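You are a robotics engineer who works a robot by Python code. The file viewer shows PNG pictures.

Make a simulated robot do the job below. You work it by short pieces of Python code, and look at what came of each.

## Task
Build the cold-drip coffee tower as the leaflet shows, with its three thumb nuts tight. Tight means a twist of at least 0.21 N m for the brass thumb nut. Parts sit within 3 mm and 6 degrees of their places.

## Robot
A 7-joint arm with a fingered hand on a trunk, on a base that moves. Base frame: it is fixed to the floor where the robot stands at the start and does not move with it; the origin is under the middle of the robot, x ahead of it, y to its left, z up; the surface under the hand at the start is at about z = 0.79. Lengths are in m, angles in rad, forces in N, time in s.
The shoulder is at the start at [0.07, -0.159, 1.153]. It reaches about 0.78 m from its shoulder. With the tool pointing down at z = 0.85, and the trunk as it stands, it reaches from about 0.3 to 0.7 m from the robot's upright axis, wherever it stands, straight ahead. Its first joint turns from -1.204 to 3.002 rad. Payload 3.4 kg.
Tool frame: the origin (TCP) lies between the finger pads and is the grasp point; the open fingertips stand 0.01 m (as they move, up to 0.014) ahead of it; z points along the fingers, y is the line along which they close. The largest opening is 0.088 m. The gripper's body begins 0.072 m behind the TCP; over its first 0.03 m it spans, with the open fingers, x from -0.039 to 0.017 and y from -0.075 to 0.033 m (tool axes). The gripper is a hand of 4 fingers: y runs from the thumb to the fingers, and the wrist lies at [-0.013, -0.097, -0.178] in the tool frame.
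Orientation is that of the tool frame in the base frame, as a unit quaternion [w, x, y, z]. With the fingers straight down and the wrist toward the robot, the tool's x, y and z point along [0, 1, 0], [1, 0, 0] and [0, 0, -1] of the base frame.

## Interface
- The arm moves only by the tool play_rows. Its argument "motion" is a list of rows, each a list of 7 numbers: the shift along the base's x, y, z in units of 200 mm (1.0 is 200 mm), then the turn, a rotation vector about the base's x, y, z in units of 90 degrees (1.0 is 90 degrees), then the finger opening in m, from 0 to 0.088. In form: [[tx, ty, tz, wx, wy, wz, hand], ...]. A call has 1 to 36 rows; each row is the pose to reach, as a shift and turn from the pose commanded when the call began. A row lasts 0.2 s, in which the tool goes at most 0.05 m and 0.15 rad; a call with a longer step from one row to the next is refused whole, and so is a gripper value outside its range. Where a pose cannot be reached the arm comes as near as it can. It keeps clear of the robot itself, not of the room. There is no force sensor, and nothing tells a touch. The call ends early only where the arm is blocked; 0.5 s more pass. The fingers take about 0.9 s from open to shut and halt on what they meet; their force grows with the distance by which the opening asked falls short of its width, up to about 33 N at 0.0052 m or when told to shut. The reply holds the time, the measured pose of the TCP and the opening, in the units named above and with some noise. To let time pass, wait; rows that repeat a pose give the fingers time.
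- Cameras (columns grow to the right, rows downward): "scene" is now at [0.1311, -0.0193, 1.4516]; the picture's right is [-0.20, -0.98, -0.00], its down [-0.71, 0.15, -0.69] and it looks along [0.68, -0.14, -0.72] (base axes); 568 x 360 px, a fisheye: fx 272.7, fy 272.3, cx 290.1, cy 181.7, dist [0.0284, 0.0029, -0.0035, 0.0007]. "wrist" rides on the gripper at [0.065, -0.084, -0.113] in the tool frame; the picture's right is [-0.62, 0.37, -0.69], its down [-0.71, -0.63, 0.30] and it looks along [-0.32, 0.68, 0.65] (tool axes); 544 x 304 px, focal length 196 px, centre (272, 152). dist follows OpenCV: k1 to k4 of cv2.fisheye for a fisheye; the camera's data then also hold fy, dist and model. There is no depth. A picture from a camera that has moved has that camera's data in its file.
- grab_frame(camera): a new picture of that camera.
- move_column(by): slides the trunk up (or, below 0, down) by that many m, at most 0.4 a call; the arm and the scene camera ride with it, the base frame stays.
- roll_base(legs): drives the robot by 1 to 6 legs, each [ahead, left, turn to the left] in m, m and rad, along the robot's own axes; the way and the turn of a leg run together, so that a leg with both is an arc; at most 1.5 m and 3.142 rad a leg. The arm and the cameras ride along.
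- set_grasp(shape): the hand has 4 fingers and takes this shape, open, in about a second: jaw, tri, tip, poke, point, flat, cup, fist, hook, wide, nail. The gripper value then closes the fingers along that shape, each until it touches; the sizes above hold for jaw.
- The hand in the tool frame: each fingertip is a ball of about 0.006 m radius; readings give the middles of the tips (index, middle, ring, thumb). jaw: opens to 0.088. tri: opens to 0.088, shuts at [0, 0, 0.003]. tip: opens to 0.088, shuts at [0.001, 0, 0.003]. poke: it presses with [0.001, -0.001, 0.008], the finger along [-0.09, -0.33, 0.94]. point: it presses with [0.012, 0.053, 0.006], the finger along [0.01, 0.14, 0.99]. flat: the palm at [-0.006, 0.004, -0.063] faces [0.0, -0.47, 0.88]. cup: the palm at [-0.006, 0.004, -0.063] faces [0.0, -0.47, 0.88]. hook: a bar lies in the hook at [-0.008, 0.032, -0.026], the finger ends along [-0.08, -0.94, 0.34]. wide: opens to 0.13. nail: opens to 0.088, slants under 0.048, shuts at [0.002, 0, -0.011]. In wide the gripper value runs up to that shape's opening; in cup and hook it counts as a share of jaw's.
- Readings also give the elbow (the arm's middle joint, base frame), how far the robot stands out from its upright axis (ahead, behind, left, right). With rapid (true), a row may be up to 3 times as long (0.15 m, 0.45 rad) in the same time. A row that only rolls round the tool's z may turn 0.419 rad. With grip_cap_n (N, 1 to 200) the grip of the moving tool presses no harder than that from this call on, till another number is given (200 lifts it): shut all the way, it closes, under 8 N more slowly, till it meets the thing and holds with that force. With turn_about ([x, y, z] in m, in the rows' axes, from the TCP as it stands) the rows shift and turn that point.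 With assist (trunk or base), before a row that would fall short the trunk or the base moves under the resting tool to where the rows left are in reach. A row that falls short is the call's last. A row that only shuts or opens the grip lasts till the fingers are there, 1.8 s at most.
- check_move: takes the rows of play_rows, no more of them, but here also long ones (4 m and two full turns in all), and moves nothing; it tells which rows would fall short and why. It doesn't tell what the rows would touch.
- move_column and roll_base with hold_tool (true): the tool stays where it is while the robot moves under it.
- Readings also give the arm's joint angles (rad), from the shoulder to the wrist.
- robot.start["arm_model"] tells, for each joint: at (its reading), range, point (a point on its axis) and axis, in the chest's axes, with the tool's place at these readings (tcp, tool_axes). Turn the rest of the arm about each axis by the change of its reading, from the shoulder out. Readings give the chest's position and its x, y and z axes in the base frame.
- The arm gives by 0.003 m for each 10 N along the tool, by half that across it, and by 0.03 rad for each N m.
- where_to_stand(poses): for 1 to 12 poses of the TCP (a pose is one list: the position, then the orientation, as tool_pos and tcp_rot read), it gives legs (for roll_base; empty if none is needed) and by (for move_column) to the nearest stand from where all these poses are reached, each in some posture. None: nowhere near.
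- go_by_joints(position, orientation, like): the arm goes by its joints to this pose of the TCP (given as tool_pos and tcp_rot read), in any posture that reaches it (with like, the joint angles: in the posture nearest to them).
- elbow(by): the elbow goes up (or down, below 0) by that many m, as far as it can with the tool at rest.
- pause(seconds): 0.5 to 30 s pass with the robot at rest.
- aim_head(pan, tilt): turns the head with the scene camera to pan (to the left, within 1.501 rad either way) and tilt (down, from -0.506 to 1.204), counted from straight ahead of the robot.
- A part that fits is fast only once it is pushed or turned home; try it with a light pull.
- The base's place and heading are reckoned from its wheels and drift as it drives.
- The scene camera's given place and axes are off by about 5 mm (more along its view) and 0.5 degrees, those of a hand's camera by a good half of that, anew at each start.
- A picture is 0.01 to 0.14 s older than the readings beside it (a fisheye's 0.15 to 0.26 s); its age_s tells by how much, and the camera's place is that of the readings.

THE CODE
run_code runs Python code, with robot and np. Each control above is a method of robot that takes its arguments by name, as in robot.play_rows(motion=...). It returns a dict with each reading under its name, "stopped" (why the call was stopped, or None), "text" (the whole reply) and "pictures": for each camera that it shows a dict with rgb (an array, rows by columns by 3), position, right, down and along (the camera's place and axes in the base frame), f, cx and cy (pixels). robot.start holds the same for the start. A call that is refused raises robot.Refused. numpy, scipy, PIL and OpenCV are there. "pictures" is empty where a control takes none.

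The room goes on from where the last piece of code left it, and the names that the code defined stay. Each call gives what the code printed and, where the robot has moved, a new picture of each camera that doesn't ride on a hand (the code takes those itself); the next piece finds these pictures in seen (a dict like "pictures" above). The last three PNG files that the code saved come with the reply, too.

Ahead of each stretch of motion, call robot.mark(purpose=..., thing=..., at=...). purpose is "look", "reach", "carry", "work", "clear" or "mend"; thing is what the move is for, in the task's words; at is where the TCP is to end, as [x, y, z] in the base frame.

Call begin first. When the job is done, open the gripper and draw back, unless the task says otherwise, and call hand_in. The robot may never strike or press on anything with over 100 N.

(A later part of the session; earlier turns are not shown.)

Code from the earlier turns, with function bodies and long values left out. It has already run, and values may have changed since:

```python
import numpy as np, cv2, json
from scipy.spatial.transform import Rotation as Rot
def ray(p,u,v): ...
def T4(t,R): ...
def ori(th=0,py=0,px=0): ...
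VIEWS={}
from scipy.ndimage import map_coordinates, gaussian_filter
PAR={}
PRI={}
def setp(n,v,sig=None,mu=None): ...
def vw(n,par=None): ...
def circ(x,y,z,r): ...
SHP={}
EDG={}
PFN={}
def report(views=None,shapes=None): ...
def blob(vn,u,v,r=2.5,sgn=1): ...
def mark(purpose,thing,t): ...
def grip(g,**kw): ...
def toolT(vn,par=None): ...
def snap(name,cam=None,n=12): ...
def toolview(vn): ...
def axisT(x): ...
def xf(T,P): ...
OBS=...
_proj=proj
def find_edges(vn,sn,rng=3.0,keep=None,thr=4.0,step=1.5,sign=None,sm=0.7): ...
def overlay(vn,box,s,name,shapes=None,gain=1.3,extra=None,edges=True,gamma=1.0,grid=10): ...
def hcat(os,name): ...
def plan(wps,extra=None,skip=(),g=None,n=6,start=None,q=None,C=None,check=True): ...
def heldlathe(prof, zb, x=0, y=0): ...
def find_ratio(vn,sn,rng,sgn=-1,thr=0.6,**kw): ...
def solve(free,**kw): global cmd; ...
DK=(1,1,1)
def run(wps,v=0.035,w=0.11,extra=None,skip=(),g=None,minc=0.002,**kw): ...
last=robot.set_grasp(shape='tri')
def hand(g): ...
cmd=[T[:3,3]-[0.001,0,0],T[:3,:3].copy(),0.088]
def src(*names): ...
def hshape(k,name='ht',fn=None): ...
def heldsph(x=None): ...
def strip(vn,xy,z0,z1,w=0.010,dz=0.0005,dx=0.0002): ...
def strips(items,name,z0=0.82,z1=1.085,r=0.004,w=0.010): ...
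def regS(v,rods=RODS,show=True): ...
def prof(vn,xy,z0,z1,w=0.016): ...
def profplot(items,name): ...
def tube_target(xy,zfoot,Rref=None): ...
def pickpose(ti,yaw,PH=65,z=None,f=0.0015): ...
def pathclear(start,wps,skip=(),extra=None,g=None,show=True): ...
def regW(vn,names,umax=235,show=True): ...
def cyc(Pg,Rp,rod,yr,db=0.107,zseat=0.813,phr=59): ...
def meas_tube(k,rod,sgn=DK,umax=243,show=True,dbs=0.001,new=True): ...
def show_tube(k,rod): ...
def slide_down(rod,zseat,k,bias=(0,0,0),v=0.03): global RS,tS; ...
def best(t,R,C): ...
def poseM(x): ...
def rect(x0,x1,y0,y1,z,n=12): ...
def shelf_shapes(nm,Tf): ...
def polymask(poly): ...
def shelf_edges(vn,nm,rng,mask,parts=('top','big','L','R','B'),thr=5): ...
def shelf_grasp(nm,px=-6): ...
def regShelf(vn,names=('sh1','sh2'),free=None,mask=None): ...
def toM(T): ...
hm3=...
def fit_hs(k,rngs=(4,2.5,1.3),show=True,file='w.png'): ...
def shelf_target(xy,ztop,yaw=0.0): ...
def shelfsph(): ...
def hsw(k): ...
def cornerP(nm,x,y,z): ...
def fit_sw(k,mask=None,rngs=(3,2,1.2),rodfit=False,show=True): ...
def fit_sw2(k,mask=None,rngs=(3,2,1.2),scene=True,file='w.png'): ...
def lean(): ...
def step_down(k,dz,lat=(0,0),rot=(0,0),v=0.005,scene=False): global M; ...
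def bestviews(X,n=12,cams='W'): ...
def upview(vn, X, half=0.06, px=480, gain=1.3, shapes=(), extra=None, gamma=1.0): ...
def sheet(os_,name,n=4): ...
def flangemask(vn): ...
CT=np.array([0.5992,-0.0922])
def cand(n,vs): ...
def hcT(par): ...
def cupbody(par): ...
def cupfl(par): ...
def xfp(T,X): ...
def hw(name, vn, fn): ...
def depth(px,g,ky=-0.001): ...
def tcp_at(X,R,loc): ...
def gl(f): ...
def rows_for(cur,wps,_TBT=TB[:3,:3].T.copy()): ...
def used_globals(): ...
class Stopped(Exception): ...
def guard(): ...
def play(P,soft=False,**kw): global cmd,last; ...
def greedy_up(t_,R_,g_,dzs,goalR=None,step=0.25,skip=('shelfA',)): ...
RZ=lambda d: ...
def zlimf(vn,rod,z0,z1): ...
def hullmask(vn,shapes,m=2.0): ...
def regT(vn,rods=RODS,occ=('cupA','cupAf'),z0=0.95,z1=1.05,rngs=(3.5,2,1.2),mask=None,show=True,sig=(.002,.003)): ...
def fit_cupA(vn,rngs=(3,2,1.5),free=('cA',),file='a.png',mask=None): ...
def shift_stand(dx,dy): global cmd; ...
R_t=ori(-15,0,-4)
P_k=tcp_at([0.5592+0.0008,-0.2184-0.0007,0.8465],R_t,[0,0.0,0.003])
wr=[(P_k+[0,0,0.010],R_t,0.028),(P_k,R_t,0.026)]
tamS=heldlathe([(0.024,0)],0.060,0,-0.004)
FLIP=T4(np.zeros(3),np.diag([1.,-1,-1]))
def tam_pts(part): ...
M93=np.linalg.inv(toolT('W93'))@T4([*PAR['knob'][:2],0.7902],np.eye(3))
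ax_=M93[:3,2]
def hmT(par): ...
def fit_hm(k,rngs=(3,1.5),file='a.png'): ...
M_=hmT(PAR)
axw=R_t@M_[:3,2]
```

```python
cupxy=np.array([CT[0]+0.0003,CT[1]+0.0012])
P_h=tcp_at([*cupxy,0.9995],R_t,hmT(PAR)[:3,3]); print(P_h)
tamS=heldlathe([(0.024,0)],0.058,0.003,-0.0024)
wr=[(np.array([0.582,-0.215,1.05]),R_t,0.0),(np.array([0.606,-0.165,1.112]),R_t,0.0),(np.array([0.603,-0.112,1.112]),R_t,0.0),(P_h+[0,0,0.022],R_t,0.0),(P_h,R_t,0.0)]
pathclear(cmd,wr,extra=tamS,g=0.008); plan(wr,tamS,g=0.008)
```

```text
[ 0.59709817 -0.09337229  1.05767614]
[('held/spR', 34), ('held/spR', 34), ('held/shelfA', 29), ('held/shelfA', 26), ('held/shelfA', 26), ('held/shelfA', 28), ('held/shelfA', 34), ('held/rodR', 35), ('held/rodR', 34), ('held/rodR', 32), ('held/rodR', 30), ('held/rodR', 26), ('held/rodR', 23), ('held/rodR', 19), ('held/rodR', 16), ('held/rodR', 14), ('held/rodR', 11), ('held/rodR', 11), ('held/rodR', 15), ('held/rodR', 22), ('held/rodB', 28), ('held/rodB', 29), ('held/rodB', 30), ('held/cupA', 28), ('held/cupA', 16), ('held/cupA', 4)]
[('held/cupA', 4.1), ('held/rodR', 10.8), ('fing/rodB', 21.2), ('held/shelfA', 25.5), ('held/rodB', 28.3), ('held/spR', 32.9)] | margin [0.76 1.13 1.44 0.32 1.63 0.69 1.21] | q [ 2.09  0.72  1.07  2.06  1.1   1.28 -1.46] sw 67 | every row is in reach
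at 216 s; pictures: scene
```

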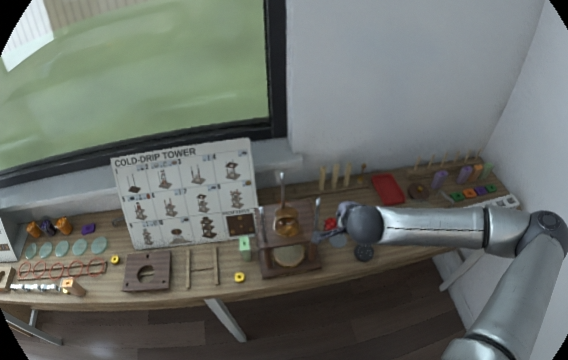

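```python
wr=[(np.array([0.592,-0.218,1.05]),R_t,0.0),(np.array([0.618,-0.168,1.116]),R_t,0.0),(np.array([0.606,-0.110,1.114]),R_t,0.0),(P_h+[0,0,0.022],R_t,0.0),(P_h,R_t,0.0)]
pc=pathclear(cmd,wr,extra=tamS,g=0.008,skip=('cupA',))
if min(c_[2] for c_ in pc)>0.016:
    run(wr,v=0.03,extra=tamS,g=0.008); snap('W95'); snap('S95')
    fit_hm(95,file='b.png')
    for p_ in 'dks': hw('wm'+p_,'W95',SHP['hm'+p_][1])
    regT('W95',occ=('cupA','cupAf','wmd'))
    hcat([overlay('W95',(150,140,290,260),8,None,shapes=['cupA','cupAf','wmd','rodL','rodB'],gain=1.6),overlay('S95',(262,185,312,245),16,None,shapes=['cupA','cupAf','wmd'],gain=1.5)],'a.png')
    print('disc-cup',((xf(toolT('W95')@hmT(PAR),[0,0,0])-np.r_[cupxy,0.993])*1000).round(1))
```

```text
[('held/spR', 34), ('held/spR', 34), ('held/shelfA', 30), ('held/shelfA', 27), ('held/shelfA', 26), ('held/shelfA', 29), ('held/shelfA', 35), ('held/rodR', 39), ('held/rodR', 40), ('held/rodR', 40), ('held/rodR', 38), ('held/rodR', 36), ('held/rodR', 34), ('held/rodR', 31), ('held/rodR', 29), ('held/rodR', 27), ('held/rodR', 24), ('held/rodR', 22), ('held/rodR', 21), ('held/rodR', 23), ('held/rodB', 26), ('held/rodB', 25), ('held/rodB', 28), ('held/rodB', 30), ('held/rodB', 32), ('fing/rodB', 28), ('fing/rodB', 21)]
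[('held/cupA', 4.1), ('fing/rodB', 21.2), ('held/rodR', 21.3), ('held/rodB', 24.9), ('held/shelfA', 26.3), ('held/spR', 33.7)] | margin [0.76 1.12 1.45 0.34 1.62 0.7  1.18] | q [ 2.09  0.72  1.06  2.06  1.1   1.27 -1.46] sw 67 | 
t 218.9 pos [ 0.5971 -0.0952  1.0583] err mm [-0.  -1.8  0.6] mrad [ 2. -2.  4.] open 0.0052 stopped None
  actual [ 0.5977 -0.0952  1.0575] dev mm [ 0.6 -1.9 -0.1] mrad [ 1.8 -1.9  3.8]
('T95', 'hmd') 91 mean 0.13 mad 0.15; ('T95', 'hmk') 14 mean -0.10 mad 0.16; 
disc [ 3.2 -2.8 56.8] knob [2.5 0.4 0.9] tilt [3.3 0.7]
('W95', 'rodL') 69 mean -0.30 mad 0.31; ('W95', 'rodR') 65 mean -0.44 mad 0.60; ('W95', 'rodB') 79 mean 0.12 mad 0.23; ('W95', 'sw.box') 197 mean 0.03 mad 0.32; ('W95', 'sw.L') 23 mean 0.38 mad 0.38; ('W95', 'sw.R') 14 mean 0.42 mad 0.42; ('W95', 'sw.B') 10 mean 0.63 mad 0.63; 
n [-0.2 -1.4 -0.3 -3.1  1.9 -3.8] tool [ 0.5981 -0.0947  1.0583] tool-cmd [ 1.  -1.3  0.6]
disc-cup [ 0.5 -1.1  8.4]
at 219 s; pictures: scene, b.png, a.png
```

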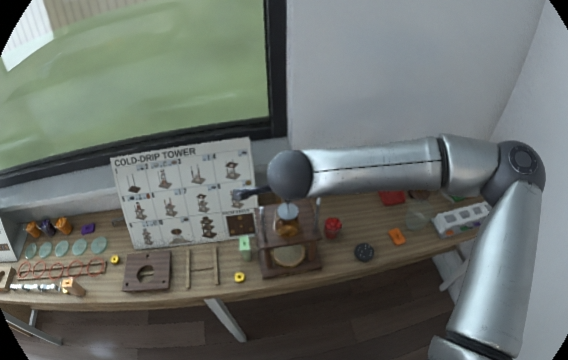

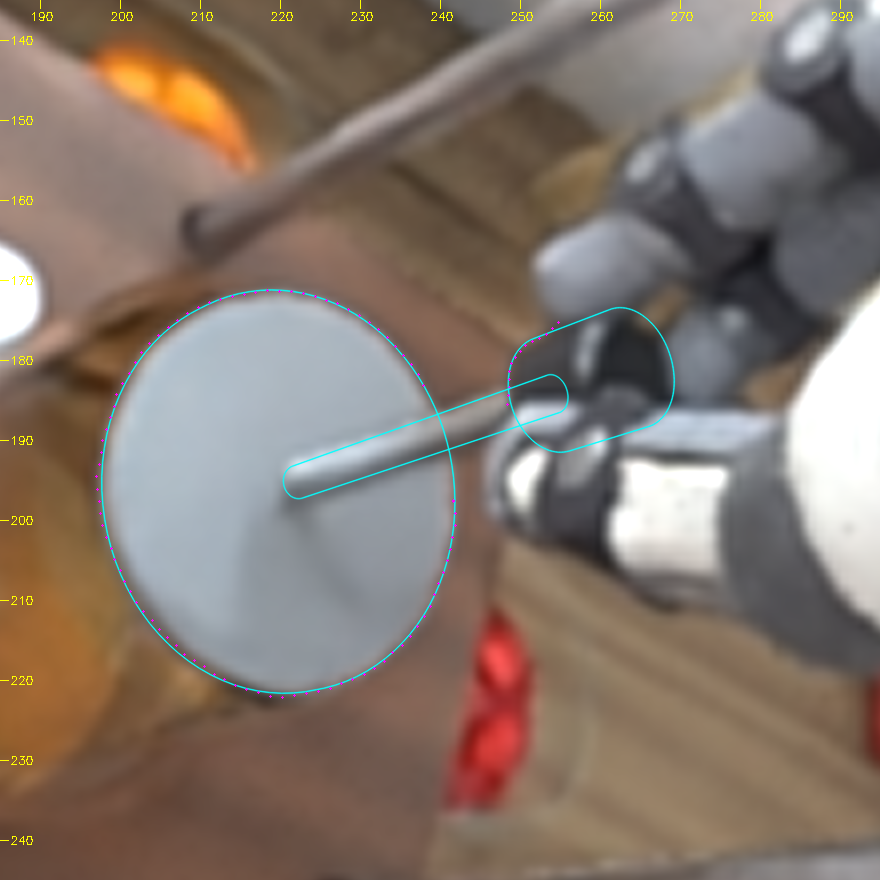

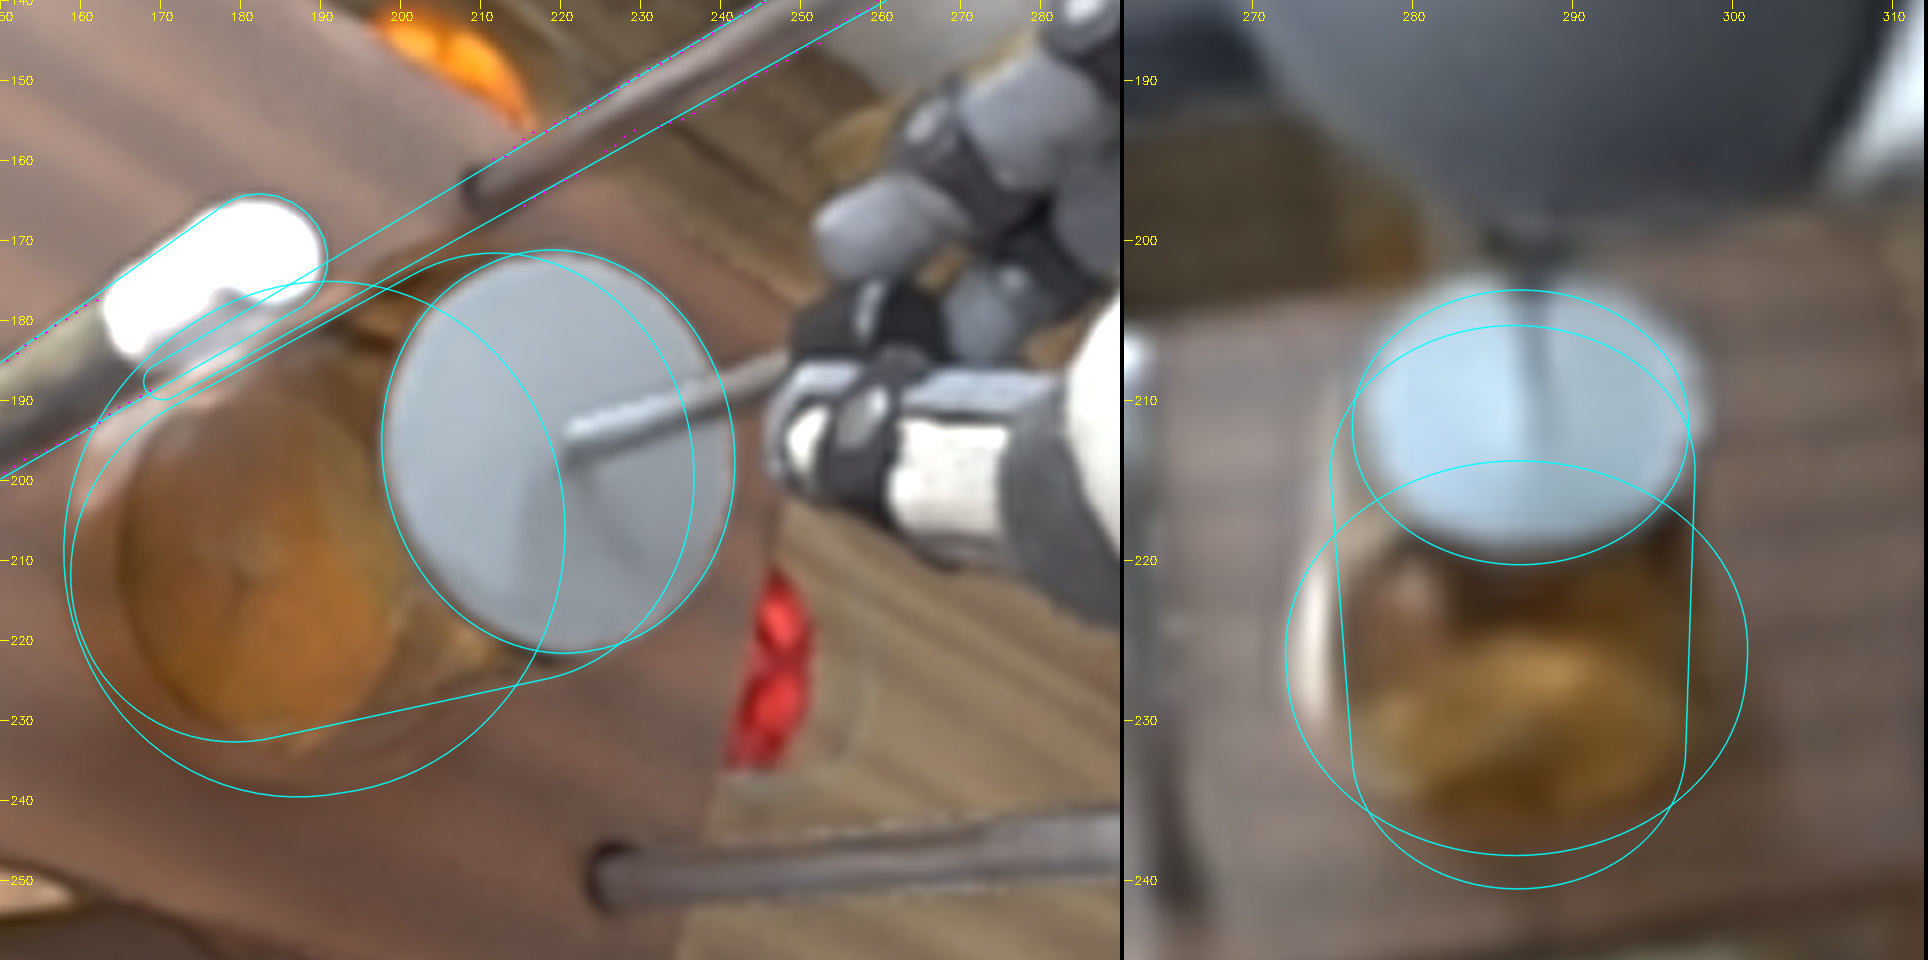

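```python
P_h=cmd[0]+[-0.0007,0.0016,0]
run([(P_h+[0,0,-0.003],R_t,0.0),(P_h+[0,0,-0.016],R_t,0.0)],v=0.005,g=0.008); snap('W96'); snap('S96')
fit_hm(96,file=None)
for p_ in 'dks': hw('wm'+p_,'W96',SHP['hm'+p_][1])
regT('W96',occ=('cupA','cupAf','wmd'))
hcat([overlay('W96',(160,140,290,255),8,None,shapes=['cupA','cupAf','wmd'],gain=1.6),upview('S96',[*CT,0.98],0.05,900)],'a.png')
print('disc-cup',((xf(toolT('W96')@hmT(PAR),[0,0,0])-np.r_[cupxy,0.993])*1000).round(1))
```

```text
[('fing/rodB', 19.1), ('fing/rodR', 33.4), ('thumb/cupA', 40.0), ('thumb/rodL', 40.1), ('fing/cupA', 41.4), ('palm/rodR', 42.6)] | margin [0.86 1.11 1.52 0.45 1.76 0.75 1.56] | q [ 2.08  0.71  1.03  2.06  1.07  1.25 -1.42] sw 66 | 
t 220.4 pos [ 0.5963 -0.0929  1.0418] err mm [-0.1 -1.2  0.1] mrad [ 2. -2.  4.] open 0.0052 stopped None
  actual [ 0.5962 -0.093   1.0418] dev mm [-0.2 -1.2  0.1] mrad [ 2.1 -2.6  2.6]
('T96', 'hmd') 90 mean -0.13 mad 0.38; ('T96', 'hmk') 14 mean 0.12 mad 0.25; 
disc [ 2.7 -1.5 58.7] knob [1.6 2.  2.8] tilt [3.6 1.2]
('W96', 'rodL') 80 mean -0.23 mad 0.27; ('W96', 'rodR') 78 mean -0.16 mad 0.32; ('W96', 'rodB') 84 mean -0.01 mad 0.15; ('W96', 'sw.box') 195 mean -0.03 mad 0.28; ('W96', 'sw.L') 22 mean 0.41 mad 0.41; ('W96', 'sw.R') 15 mean 0.39 mad 0.39; ('W96', 'sw.B') 11 mean 0.40 mad 0.40; 
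n [-0.6 -0.7  0.2 -3.8 -0.1 -5.4] tool [ 0.5962 -0.0927  1.0414] tool-cmd [-0.2 -0.9 -0.3]
disc-cup [ -0.3   0.1 -10.3]
at 220 s; pictures: scene, a.png
```

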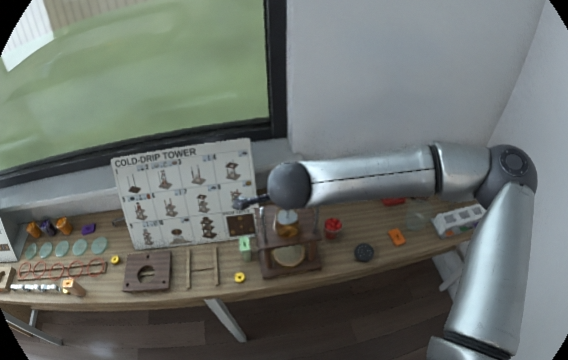

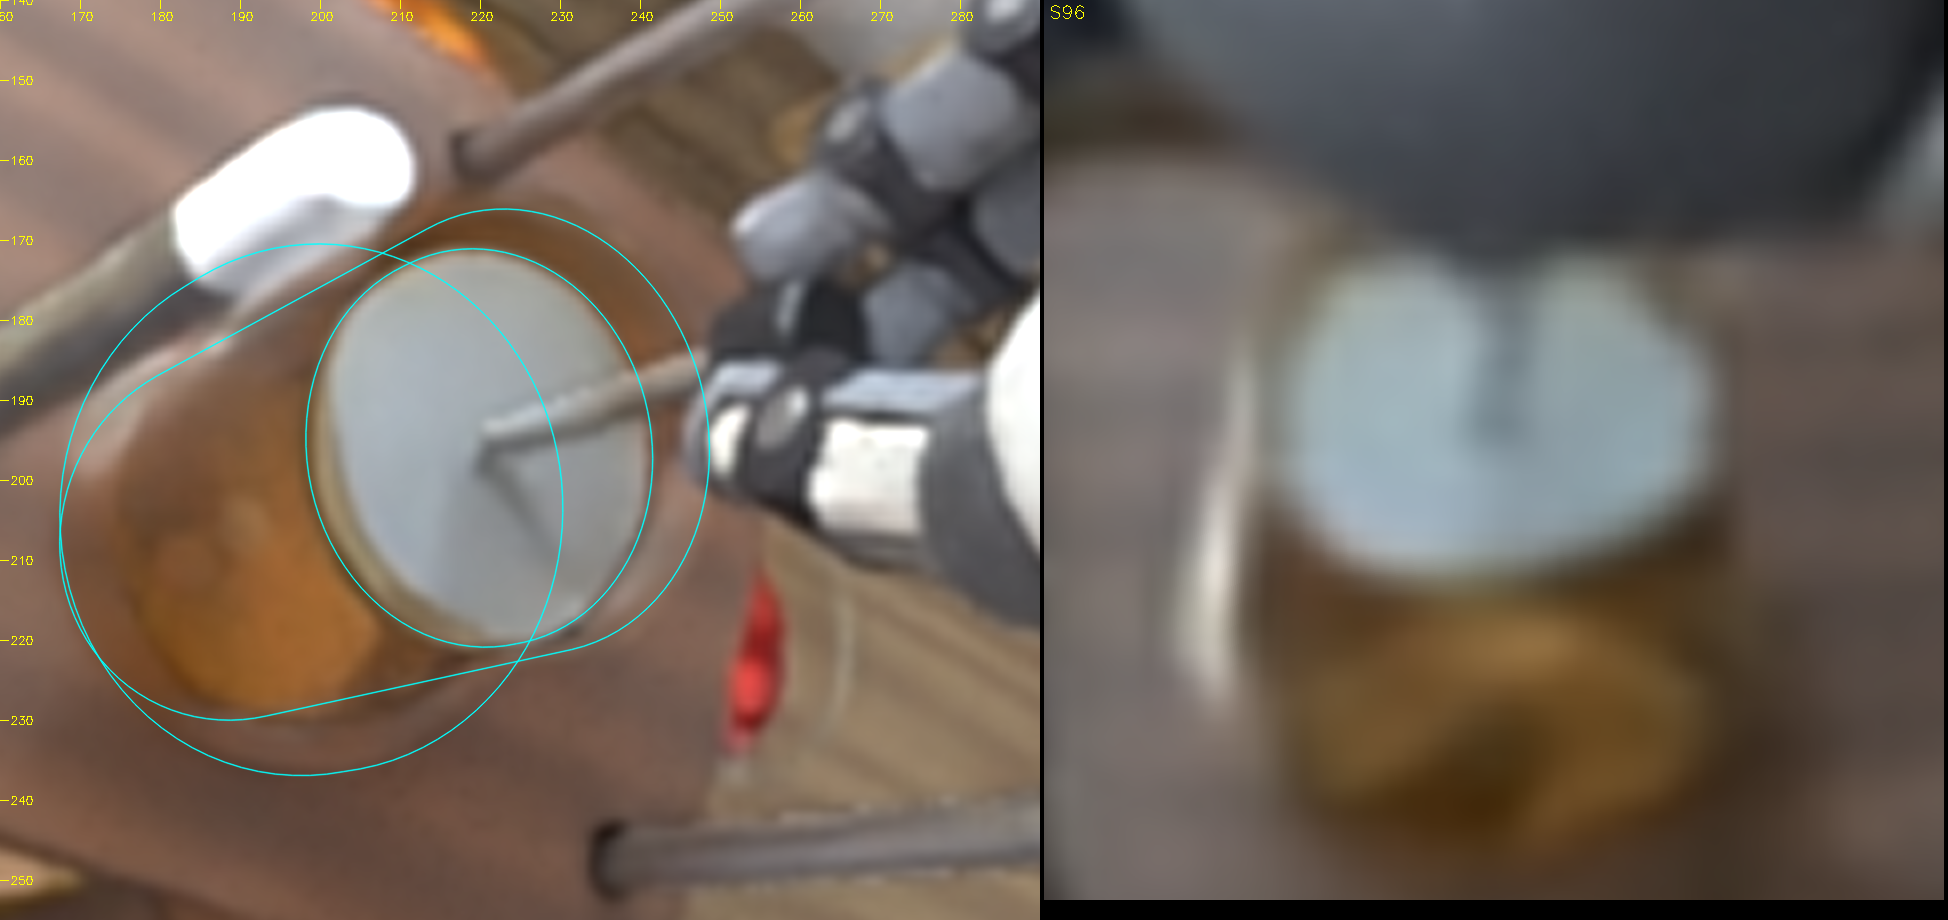

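```python
T96=toolT('W96')
def rimclear(t_,R_,g_,cxy,zr=0.993):
    Hs=hand(g_); out={}
    for k_,S_ in Hs.items():
        X_=S_[:,:3]@R_.T+t_; r_=np.hypot(X_[:,0]-cxy[0],X_[:,1]-cxy[1])
        out[k_]=round(1000*float((np.hypot(np.maximum(abs(r_-0.02625)-0.00125,0),np.maximum(X_[:,2]-zr,0))-S_[:,3]).min()),1)
    return out
for z_ in (1.0,0.996,0.993,0.990,0.987,0.984):
    t_=np.r_[T96[:2,3],z_]; print(z_,'disc z %.4f'%(z_-0.058),{k_:(rimclear(t_,R_t,0.006,cupxy)[k_],rimclear(t_,R_t,0.014,cupxy)[k_]) for k_ in('fing','thumb')})
```

```text
1.0 disc z 0.9420 {'fing': (8.3, 6.0), 'thumb': (6.9, 3.1)}
0.996 disc z 0.9380 {'fing': (6.1, 3.9), 'thumb': (5.9, 2.2)}
0.993 disc z 0.9350 {'fing': (4.8, 2.3), 'thumb': (4.7, 1.2)}
0.99 disc z 0.9320 {'fing': (2.7, 1.1), 'thumb': (4.2, 0.5)}
0.987 disc z 0.9290 {'fing': (1.2, -1.0), 'thumb': (2.9, -0.4)}
0.984 disc z 0.9260 {'fing': (-0.4, -2.1), 'thumb': (2.2, -1.2)}
at 220 s; pictures: none, as the robot has not moved
```

```python
P_r=np.r_[cmd[0][:2]+[0.0004,0.0002],0.9912]
run([(P_r,R_t,0.0)],v=0.012,g=0.008,skip=('cupA',)); snap('W97'); fit_hm(97,file=None)
grip(0.014); snap('W98'); print(last['fingertips'])
hcat([overlay(toolview(v_),(175,135,295,245),8,None,shapes=['hmd','hmk'],gain=1.7) for v_ in('W97','W98')],'a.png')
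```

```text
[('fing/rodB', 18.7), ('palm/rodR', 20.2), ('palm/rodL', 28.4), ('palm/rodB', 30.8), ('thumb/rodL', 32.0), ('fing/rodR', 33.5)] | margin [0.92 1.09 1.52 0.45 1.82 0.75 1.59] | q [ 1.95  0.69  0.99  2.05  0.92  1.22 -1.32] sw 66 | 
t 222.0 pos [ 0.594  -0.0907  0.9918] err mm [-2.8  0.9  0.6] mrad [ 2. -2.  2.] open 0.0052 stopped None
  actual [ 0.5946 -0.092   0.9911] dev mm [-2.2 -0.4 -0.1] mrad [ 2.1 -2.   2.8]
('T97', 'hmd') 67 mean -0.41 mad 0.42; ('T97', 'hmk') 8 mean 0.36 mad 0.44; 
disc [ 1.1  1.2 61.9] knob [-0.3  4.7  6. ] tilt [3.5 1.4]
t 223.4 pos [ 0.5948 -0.0924  0.9934] err mm [-2.  -0.8  2.2] mrad [ 0. -4.  2.] open 0.0128 stopped None
[[0.0086, 0.0124, 0.0025], [-0.0069, 0.0099, 0.0035], [-0.02, -0.0053, -0.051], [0.0005, -0.0121, 0.0017]]
at 223 s; pictures: scene, a.png
```

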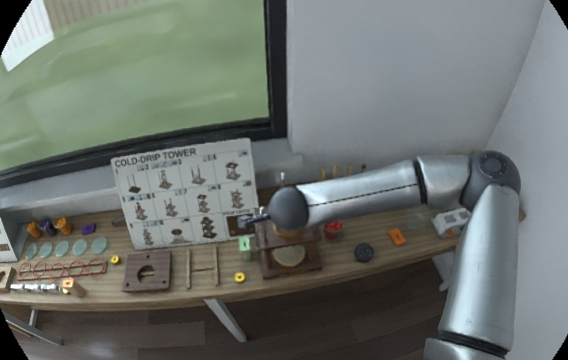

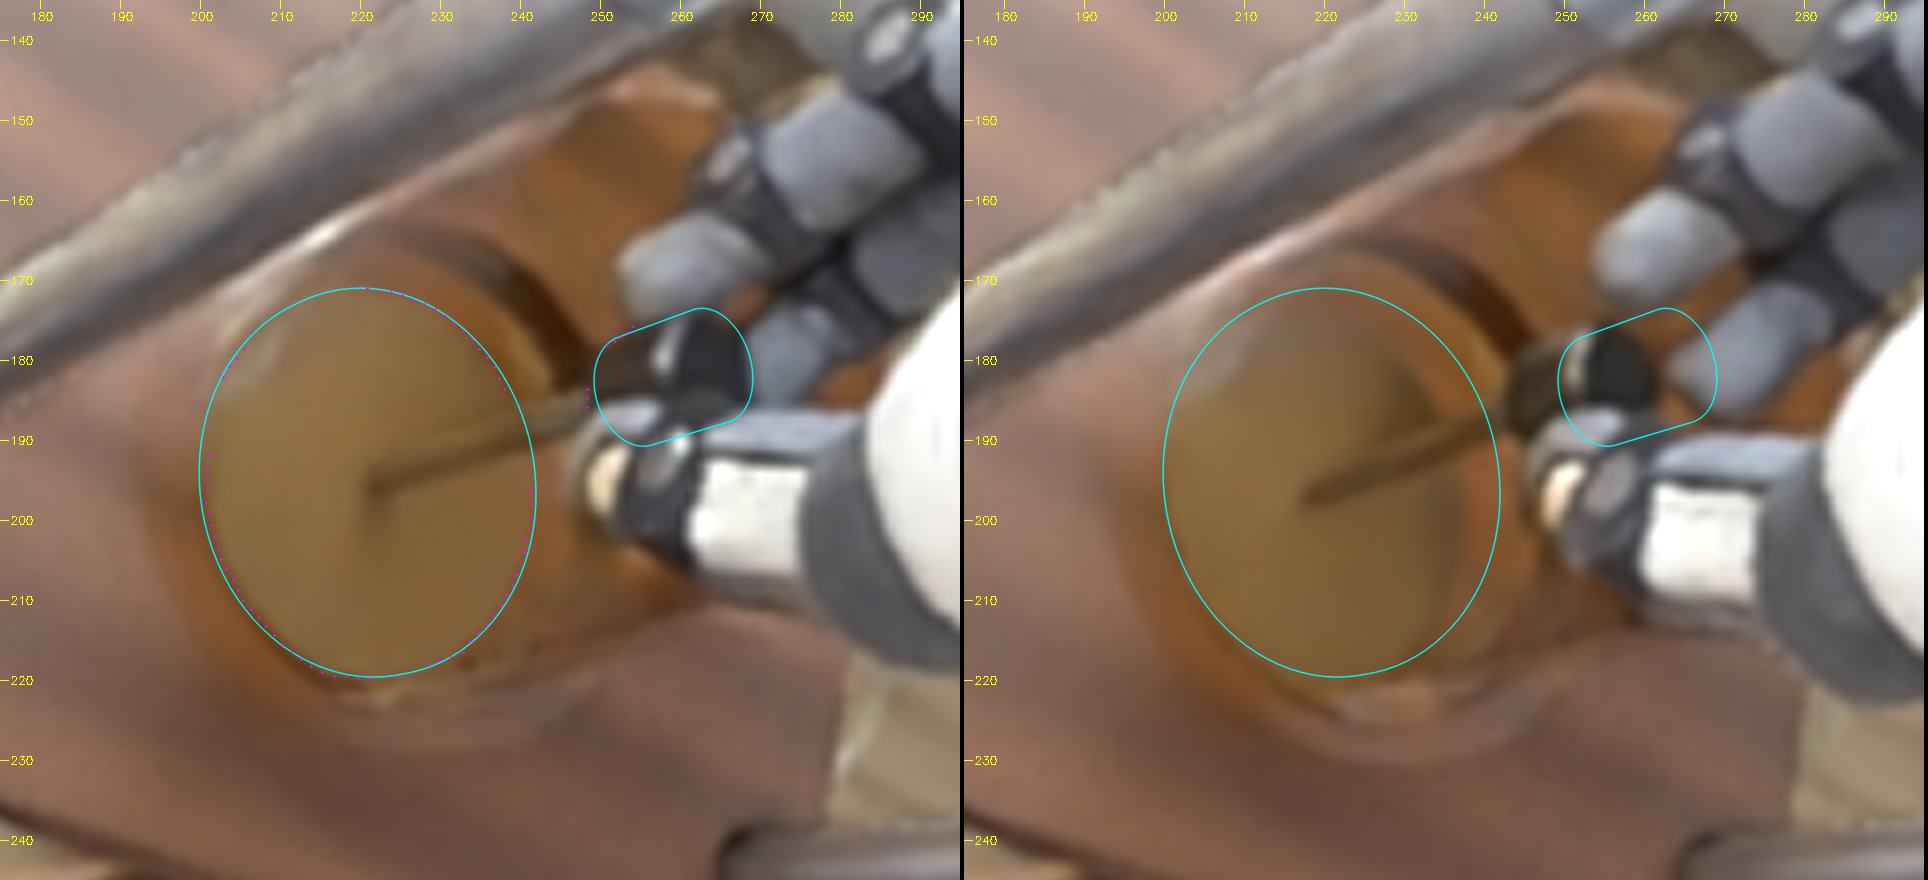

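```python
setp('sieve',[0.5566,-0.3115,0.795,0.8034,0.0294],[.003,.003,.003,.003,.001])
vs=['W3','W91','W92','W94','W11','W13','W16','W19']
for rng in (2.5,1.3):
    for v_ in vs:
        m_=hm3 if int(v_[1:])>80 else None
        if v_ in('W13','W16','W19'): m_=hullmask(v_,['knob'],2)
        if v_=='W94': m_=lambda e,n:e[:,1]>226
        if v_=='W91': m_=lambda e,n:e[:,1]>232
        if v_=='W92': m_=lambda e,n:e[:,1]>238
        find_edges(v_,'sieve',rng,sign=(1,0.7,0.3),thr=6,keep=m_)
    solve(['sieve'],views=vs,shapes=['sieve'])
report(views=vs,shapes=['sieve'])
sheet([upview(v_,[0.5566,-0.3115,0.797],0.04,480,gain=2.2,shapes=['sieve']) for v_ in vs],'b.png',4)
```

```text
sieve [ 0.5566 -0.3116  0.7925  0.8032  0.0293] sd [0.1 0.1 0.2 0.2 0.1]
cost 311 n 566
sieve [ 0.5566 -0.3116  0.7923  0.8032  0.0293] sd [0.1 0.1 0.2 0.2 0.1]
cost 236 n 577
('W3', 'sieve') 126 mean -0.04 mad 0.19; ('W91', 'sieve') 61 mean -0.63 mad 0.63; ('W92', 'sieve') 39 mean 0.04 mad 0.47; ('W94', 'sieve') 68 mean 0.45 mad 0.70; ('W11', 'sieve') 75 mean 0.20 mad 0.30; ('W13', 'sieve') 71 mean 0.32 mad 0.39; ('W16', 'sieve') 64 mean 0.20 mad 0.33; ('W19', 'sieve') 68 mean -0.06 mad 0.17;
at 223 s; pictures: b.png
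```

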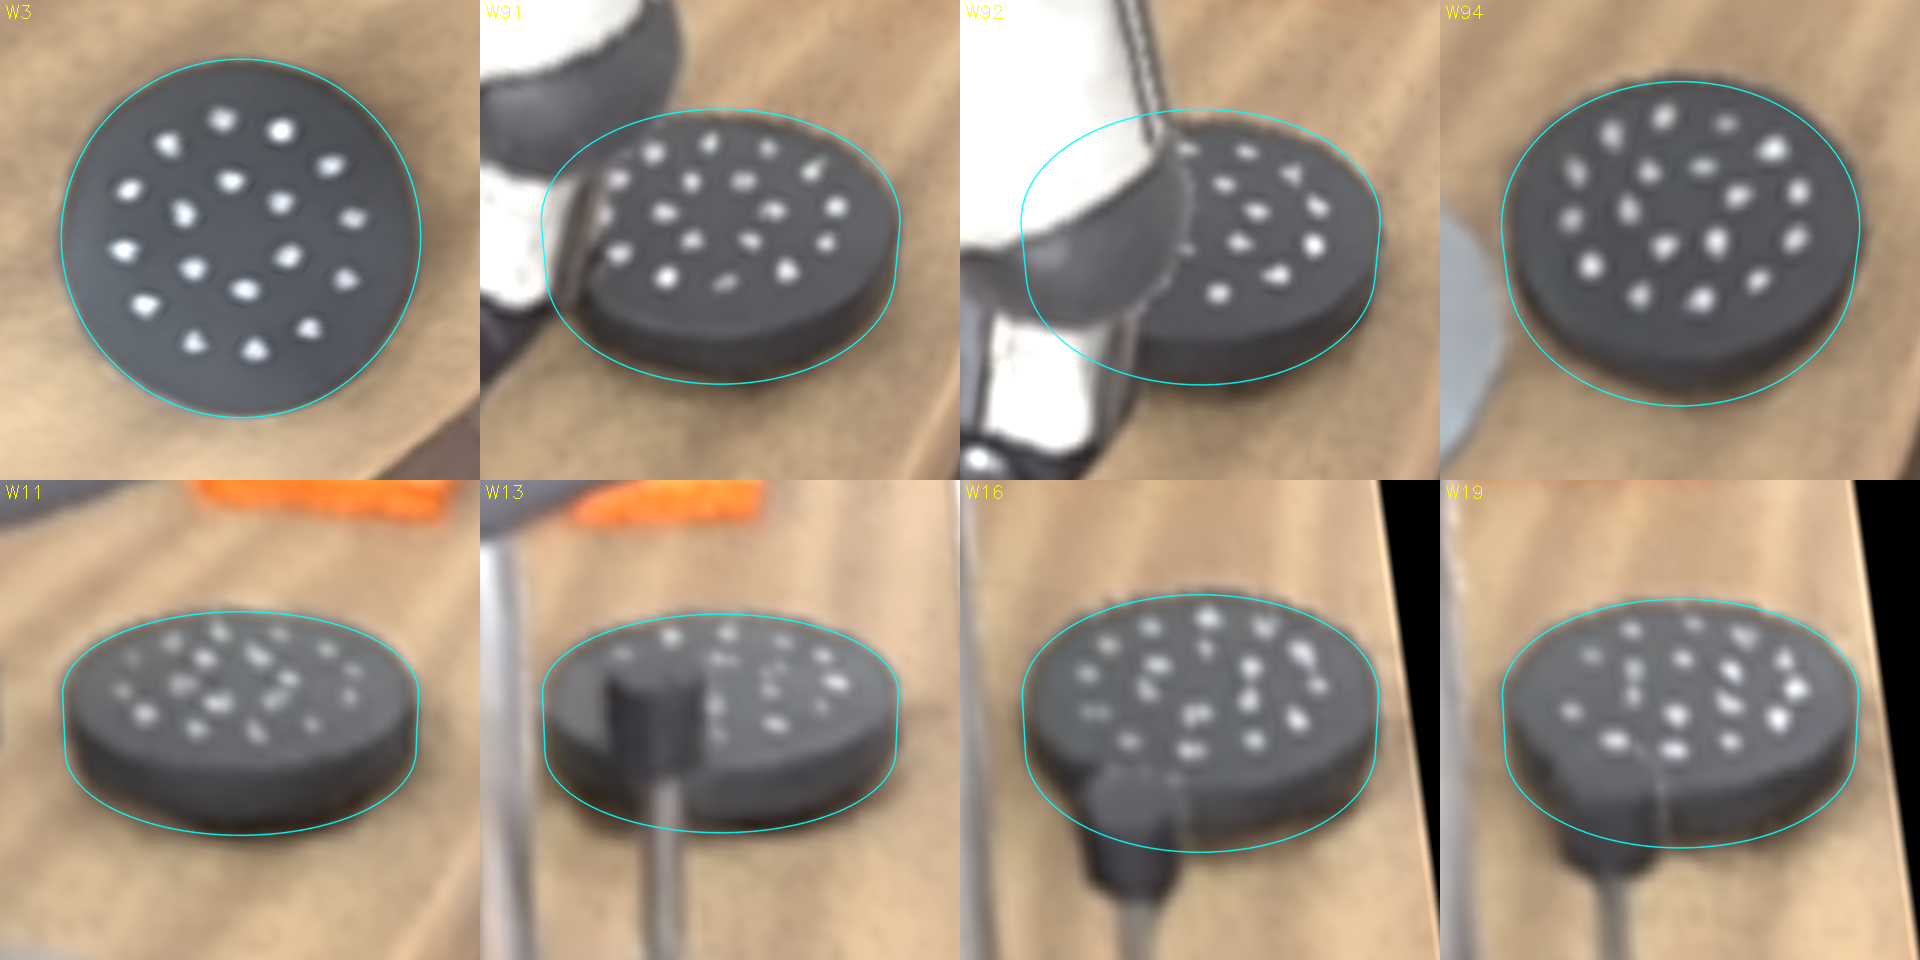

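```python
R_s=ori(-35); P_s=tcp_at([0.5566,-0.3116,0.7990],R_s,[0,-0.001,0.003])
mark('clear','filter disc',[0.597,-0.097,1.06])
run([(cmd[0]+[0.001,0,0.015],R_t,0.014),(np.array([0.598,-0.097,1.055]),ori(-18,0,-3),0.022)],v=0.03,skip=('cupA',)); snap('W99')
wr=[(np.array([0.598,-0.115,1.092]),ori(-20,0,-2),0.03),(np.array([0.586,-0.175,1.106]),ori(-24),0.045),(np.array([0.565,-0.28,1.03]),ori(-29),0.07),(P_s+[0,-0.004,0.10],ori(-34),0.076),(P_s+[0,0,0.022],R_s,0.076)]
pc=pathclear(cmd,wr)
mark('reach','sieve',P_s)
if min(c_[2] for c_ in pc)>0.011:
    run(wr); snap('W100'); snap('S100')
regT('W99'); fit_cupA('W99',rngs=(3,2,1.5),file='b.png')
overlay('W100',(160,130,320,270),8,'a.png',shapes=['sieve'],gain=1.5);
```

```text
[('fing/rodB', 15.6), ('palm/rodR', 21.0), ('palm/rodB', 29.8), ('palm/rodL', 30.2), ('fing/rodR', 31.0), ('thumb/rodL', 32.0)] | margin [0.88 1.09 1.51 0.46 1.74 0.72 1.58] | q [ 2.09  0.71  1.06  2.04  1.12  1.29 -1.43] sw 66 | 
t 224.8 pos [ 0.5981 -0.0986  1.0559] err mm [ 0.1 -1.6  0.9] mrad [-1. -7.  2.] open 0.0229 stopped None
  actual [ 0.5975 -0.0985  1.0551] dev mm [-0.5 -1.5  0.1] mrad [ 0.1 -6.4  1.3]
[('fing/rodB', 21), ('fing/rodB', 30), ('thumb/rodR', 38), ('thumb/rodR', 29), ('thumb/rodR', 24), ('thumb/rodR', 25), ('thumb/rodR', 30), ('thumb/rodR', 37), ('thumb/rodR', 46), ('thumb/rodR', 57), ('thumb/rodR', 70), ('thumb/rodR', 81), ('cam/rodR', 86), ('cam/rodR', 76), ('cam/rodR', 65), ('cam/rodR', 57), ('cam/rodR', 51), ('cam/rodR', 48), ('cam/rodR', 49), ('cam/rodR', 51), ('cam/rodR', 52), ('cam/rodR', 52), ('cam/rodR', 51), ('cam/shelfA', 41), ('thumb/sieve', 31), ('thumb/sieve', 16)]
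[('thumb/sieve', 15.9), ('fing/sieve', 17.8), ('fing/rodB', 20.4), ('thumb/rodR', 23.8), ('fing/table', 25.0), ('thumb/table', 25.0)] | margin [0.72 1.12 1.47 0.39 1.58 0.62 1.27] | q [ 1.67  1.11  0.74  1.85  0.54  0.93 -1.19] sw 60 | 
t 228.1 pos [ 0.5575 -0.312   0.8239] err mm [ 0.1  0.2 -0.1] mrad [-4. -1.  3.] open 0.0757 stopped None
  actual [ 0.5568 -0.312   0.8232] dev mm [-0.7  0.2 -0.8] mrad [-4.1 -0.7  3.5]
('W99', 'rodL') 63 mean -0.15 mad 0.22; ('W99', 'rodR') 80 mean -0.20 mad 0.44; ('W99', 'rodB') 79 mean -0.12 mad 0.26; ('W99', 'sw.box') 209 mean 0.10 mad 0.29; ('W99', 'sw.L') 22 mean 0.51 mad 0.51; ('W99', 'sw.R') 15 mean 0.30 mad 0.30; ('W99', 'sw.B') 13 mean 0.44 mad 0.44; 
n [ 0.6 -0.3 -1.  -0.3  0.9  0.5] tool [ 0.5972 -0.0984  1.0563] tool-cmd [-0.8 -1.4  1.3]
('W99', 'cupA') 60 mean -0.26 mad 0.53; ('W99', 'cupAf') 52 mean 0.20 mad 0.37; 
cup off mm [-1.3  1.3] [ 0.9189 -0.0013  0.0016] [0.0263 0.0738 0.0352 0.0242 0.0286]
at 228 s; pictures: scene, b.png, a.png
```

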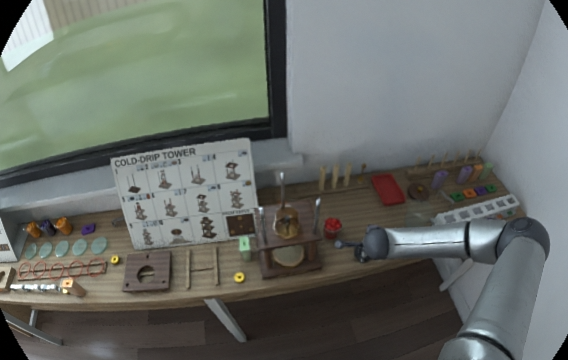

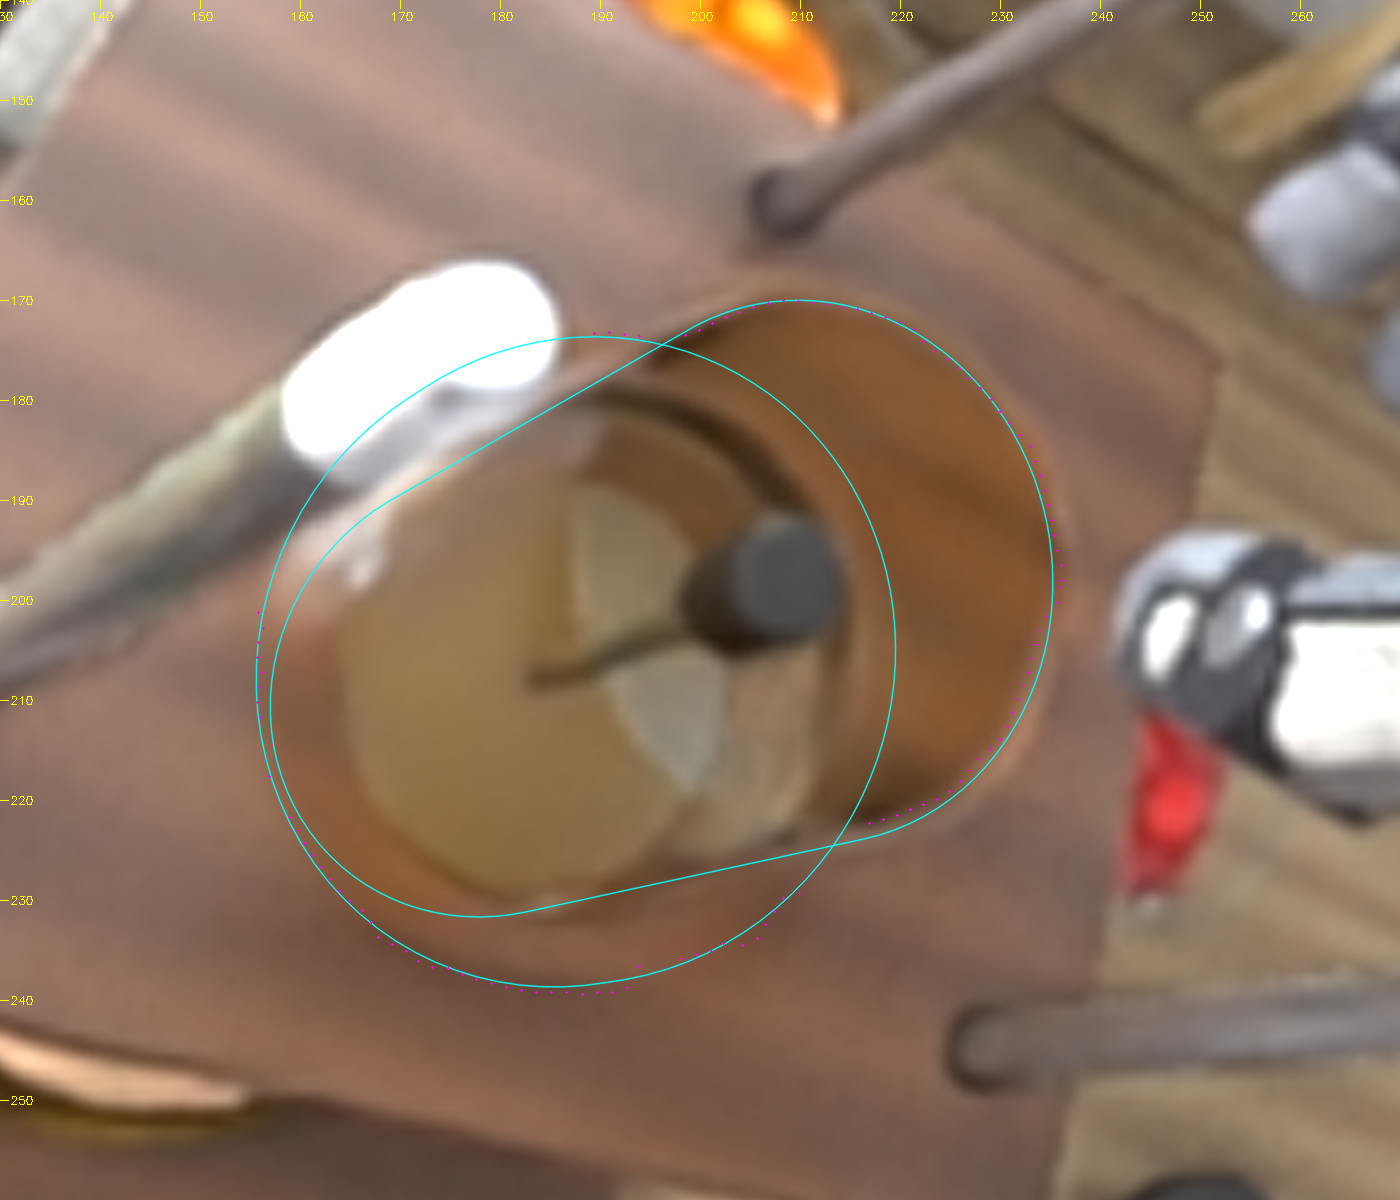

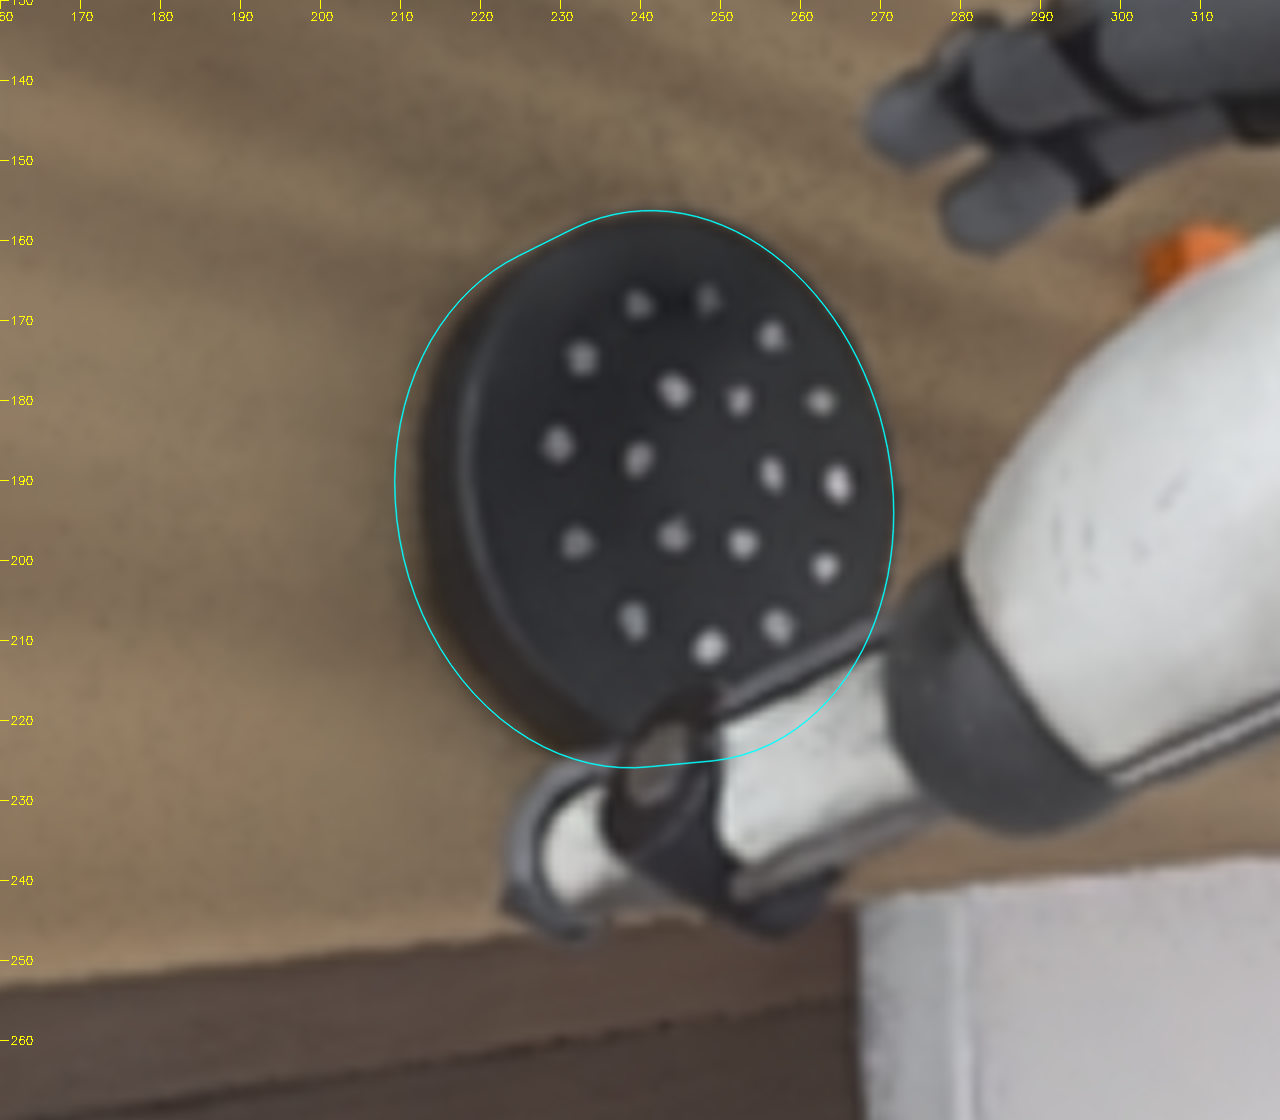

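```python
def dots_in(vn,box):
    g_=VIEWS[vn]['rgb'].mean(2); d_=gaussian_filter(g_,0.8)-gaussian_filter(g_,3.5)
    from scipy.ndimage import maximum_filter
    m_=(d_==maximum_filter(d_,5))&(d_>5); ys,xs=np.nonzero(m_)
    return np.array([blob(vn,x,y,2.5,1) for x,y in zip(xs,ys) if box(x,y)])
v_=vw('W100'); hl=cv2.convexHull(_proj(v_,circ(0.5566,-0.3116,0.8032,0.024)).astype(np.float32))
D100=dots_in('W100',lambda x,y:cv2.pointPolygonTest(hl,(float(x),float(y)),False)>0 and y<214); print(len(D100))
def onplane(v_,uv,z):
    d_=np.array([ray(v_,*q) for q in uv]); return v_['position']+d_*((z-v_['position'][2])/d_[:,2])[:,None]
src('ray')
Xd=onplane(v_,D100,0.8034); c_=Xd.mean(0); rr=np.linalg.norm(Xd[:,:2]-c_[:2],axis=1); an=np.degrees(np.arctan2(Xd[:,1]-c_[1],Xd[:,0]-c_[0]))
print(c_.round(4),sorted(zip((rr*1000).round(1).tolist(),an.round(1).tolist())))
```

```text
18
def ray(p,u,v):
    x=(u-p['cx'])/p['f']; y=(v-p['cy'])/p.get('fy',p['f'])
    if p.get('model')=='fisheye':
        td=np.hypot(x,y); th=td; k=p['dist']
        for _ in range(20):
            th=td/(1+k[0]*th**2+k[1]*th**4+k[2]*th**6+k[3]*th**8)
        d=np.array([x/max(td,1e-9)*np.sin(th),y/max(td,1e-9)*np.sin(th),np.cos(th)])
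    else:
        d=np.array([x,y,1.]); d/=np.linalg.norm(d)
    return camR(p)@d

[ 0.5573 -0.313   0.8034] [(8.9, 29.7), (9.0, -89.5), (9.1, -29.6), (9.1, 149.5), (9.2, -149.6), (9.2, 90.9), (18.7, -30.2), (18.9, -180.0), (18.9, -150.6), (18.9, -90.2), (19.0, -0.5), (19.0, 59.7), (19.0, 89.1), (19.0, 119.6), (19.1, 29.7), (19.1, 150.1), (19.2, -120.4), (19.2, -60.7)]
at 228 s; pictures: none, as the robot has not moved
```

```python
DOT=np.array([[r_*np.cos(a_),r_*np.sin(a_),0] for r_,as_ in((0.009,np.radians(30+60*np.arange(6))),(0.019,np.radians(30*np.arange(12)))) for a_ in as_])
P_s=tcp_at([0.5571,-0.3126,0.7993],R_s,[0,-0.001,0.003])
run([(P_s,R_s,0.074)],v=0.012,skip=('sieve',)); snap('W101')
grip(0.0,grip_cap_n=6); snap('W102'); print(last['fingertips'])
def fit_hsv(k,M0=None,show=True):
    tv=toolview('W%d'%k); v_=vw(tv)
    if M0 is not None: setp('hv',toM(M0))
    for it in range(2):
        uv=_proj(v_,xf(poseM(PAR['hv']),DOT)); ok=hm3(uv,None)
        c0=_proj(v_,xf(poseM(PAR['hv']),circ(0,0,0,0.027))); hl=cv2.convexHull(c0.astype(np.float32))
        D_=dots_in(tv,lambda x,y:cv2.pointPolygonTest(hl,(float(x),float(y)),False)>0)
        d_=np.linalg.norm(uv[:,None]-D_[None],axis=2); j=d_.argmin(1); ok=d_.min(1)<(4 if it==0 else 1.2)
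        from scipy.optimize import least_squares
        x0=PAR['hv'].copy(); f_=lambda x:np.r_[(_proj(v_,xf(poseM(x),DOT[ok]))-D_[j[ok]]).ravel()/0.15,(x[:3]-x0[:3])/[.004,.004,.0015],Rot.from_matrix(poseM(x)[:3,:3]@poseM(x0)[:3,:3].T).as_rotvec()/0.08]
        s_=least_squares(f_,x0,loss='soft_l1',x_scale=[1e-3]*3+[1e-2]*3); PAR['hv']=s_.x
    M_=poseM(PAR['hv'])
    if show: print('dots',ok.sum(),'rms px %.2f'%(np.std(s_.fun[:-6])*0.15),'top centre',(M_[:3,3]*1000).round(1),'axis',M_[:3,2].round(3))
    return M_
SHP['hv']=(['hv'],lambda par:xf(poseM(par['hv']),np.r_[circ(0,0,0,0.0294),circ(0,0,-0.008,0.0294)]))
fit_hsv(101,np.linalg.inv(toolT('W101'))@T4([0.5571,-0.3126,0.8034],np.eye(3))); o1=overlay('T101',(195,125,315,245),8,None,shapes=['hv'],gain=1.7)
fit_hsv(102); o2=overlay('T102',(195,125,315,245),8,None,shapes=['hv'],gain=1.7,extra=xf(poseM(PAR['hv']),DOT)); hcat([o1,o2],'a.png')
```

```text
[('fing/table', 3.3), ('thumb/table', 3.3), ('cam/shelfA', 26.6), ('cam/spR', 42.9), ('cam/rodR', 47.4), ('palm/table', 64.3)] | margin [1.3  1.46 1.83 0.67 2.33 1.08 1.83] | q [ 1.61  1.06  0.74  1.79  0.5   0.9  -1.12] sw 57 | 
t 229.0 pos [ 0.5583 -0.3131  0.8037] err mm [0.4 0.1 1.4] mrad [-4. -1.  3.] open 0.0739 stopped None
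  actual [ 0.5578 -0.3132  0.8022] dev mm [-0.1 -0.  -0.1] mrad [-4.3 -1.6  3.8]
t 230.4 pos [ 0.5581 -0.3132  0.8037] err mm [0.2 0.  1.4] mrad [-4. -1.  3.] open 0.0541 stopped None
[[0.007, 0.0334, 0.0036], [-0.0068, 0.0316, 0.0022], [-0.0199, -0.0057, -0.0481], [0.0001, -0.0341, 0.0029]]
dots 16 rms px 0.15 top centre [ 1.  -1.4 -2.8] axis [-0.007  0.011 -1.   ]
dots 18 rms px 0.24 top centre [ 0.7 -0.1 -1.8] axis [ 0.007  0.005 -1.   ]
at 230 s; pictures: scene, a.png
```

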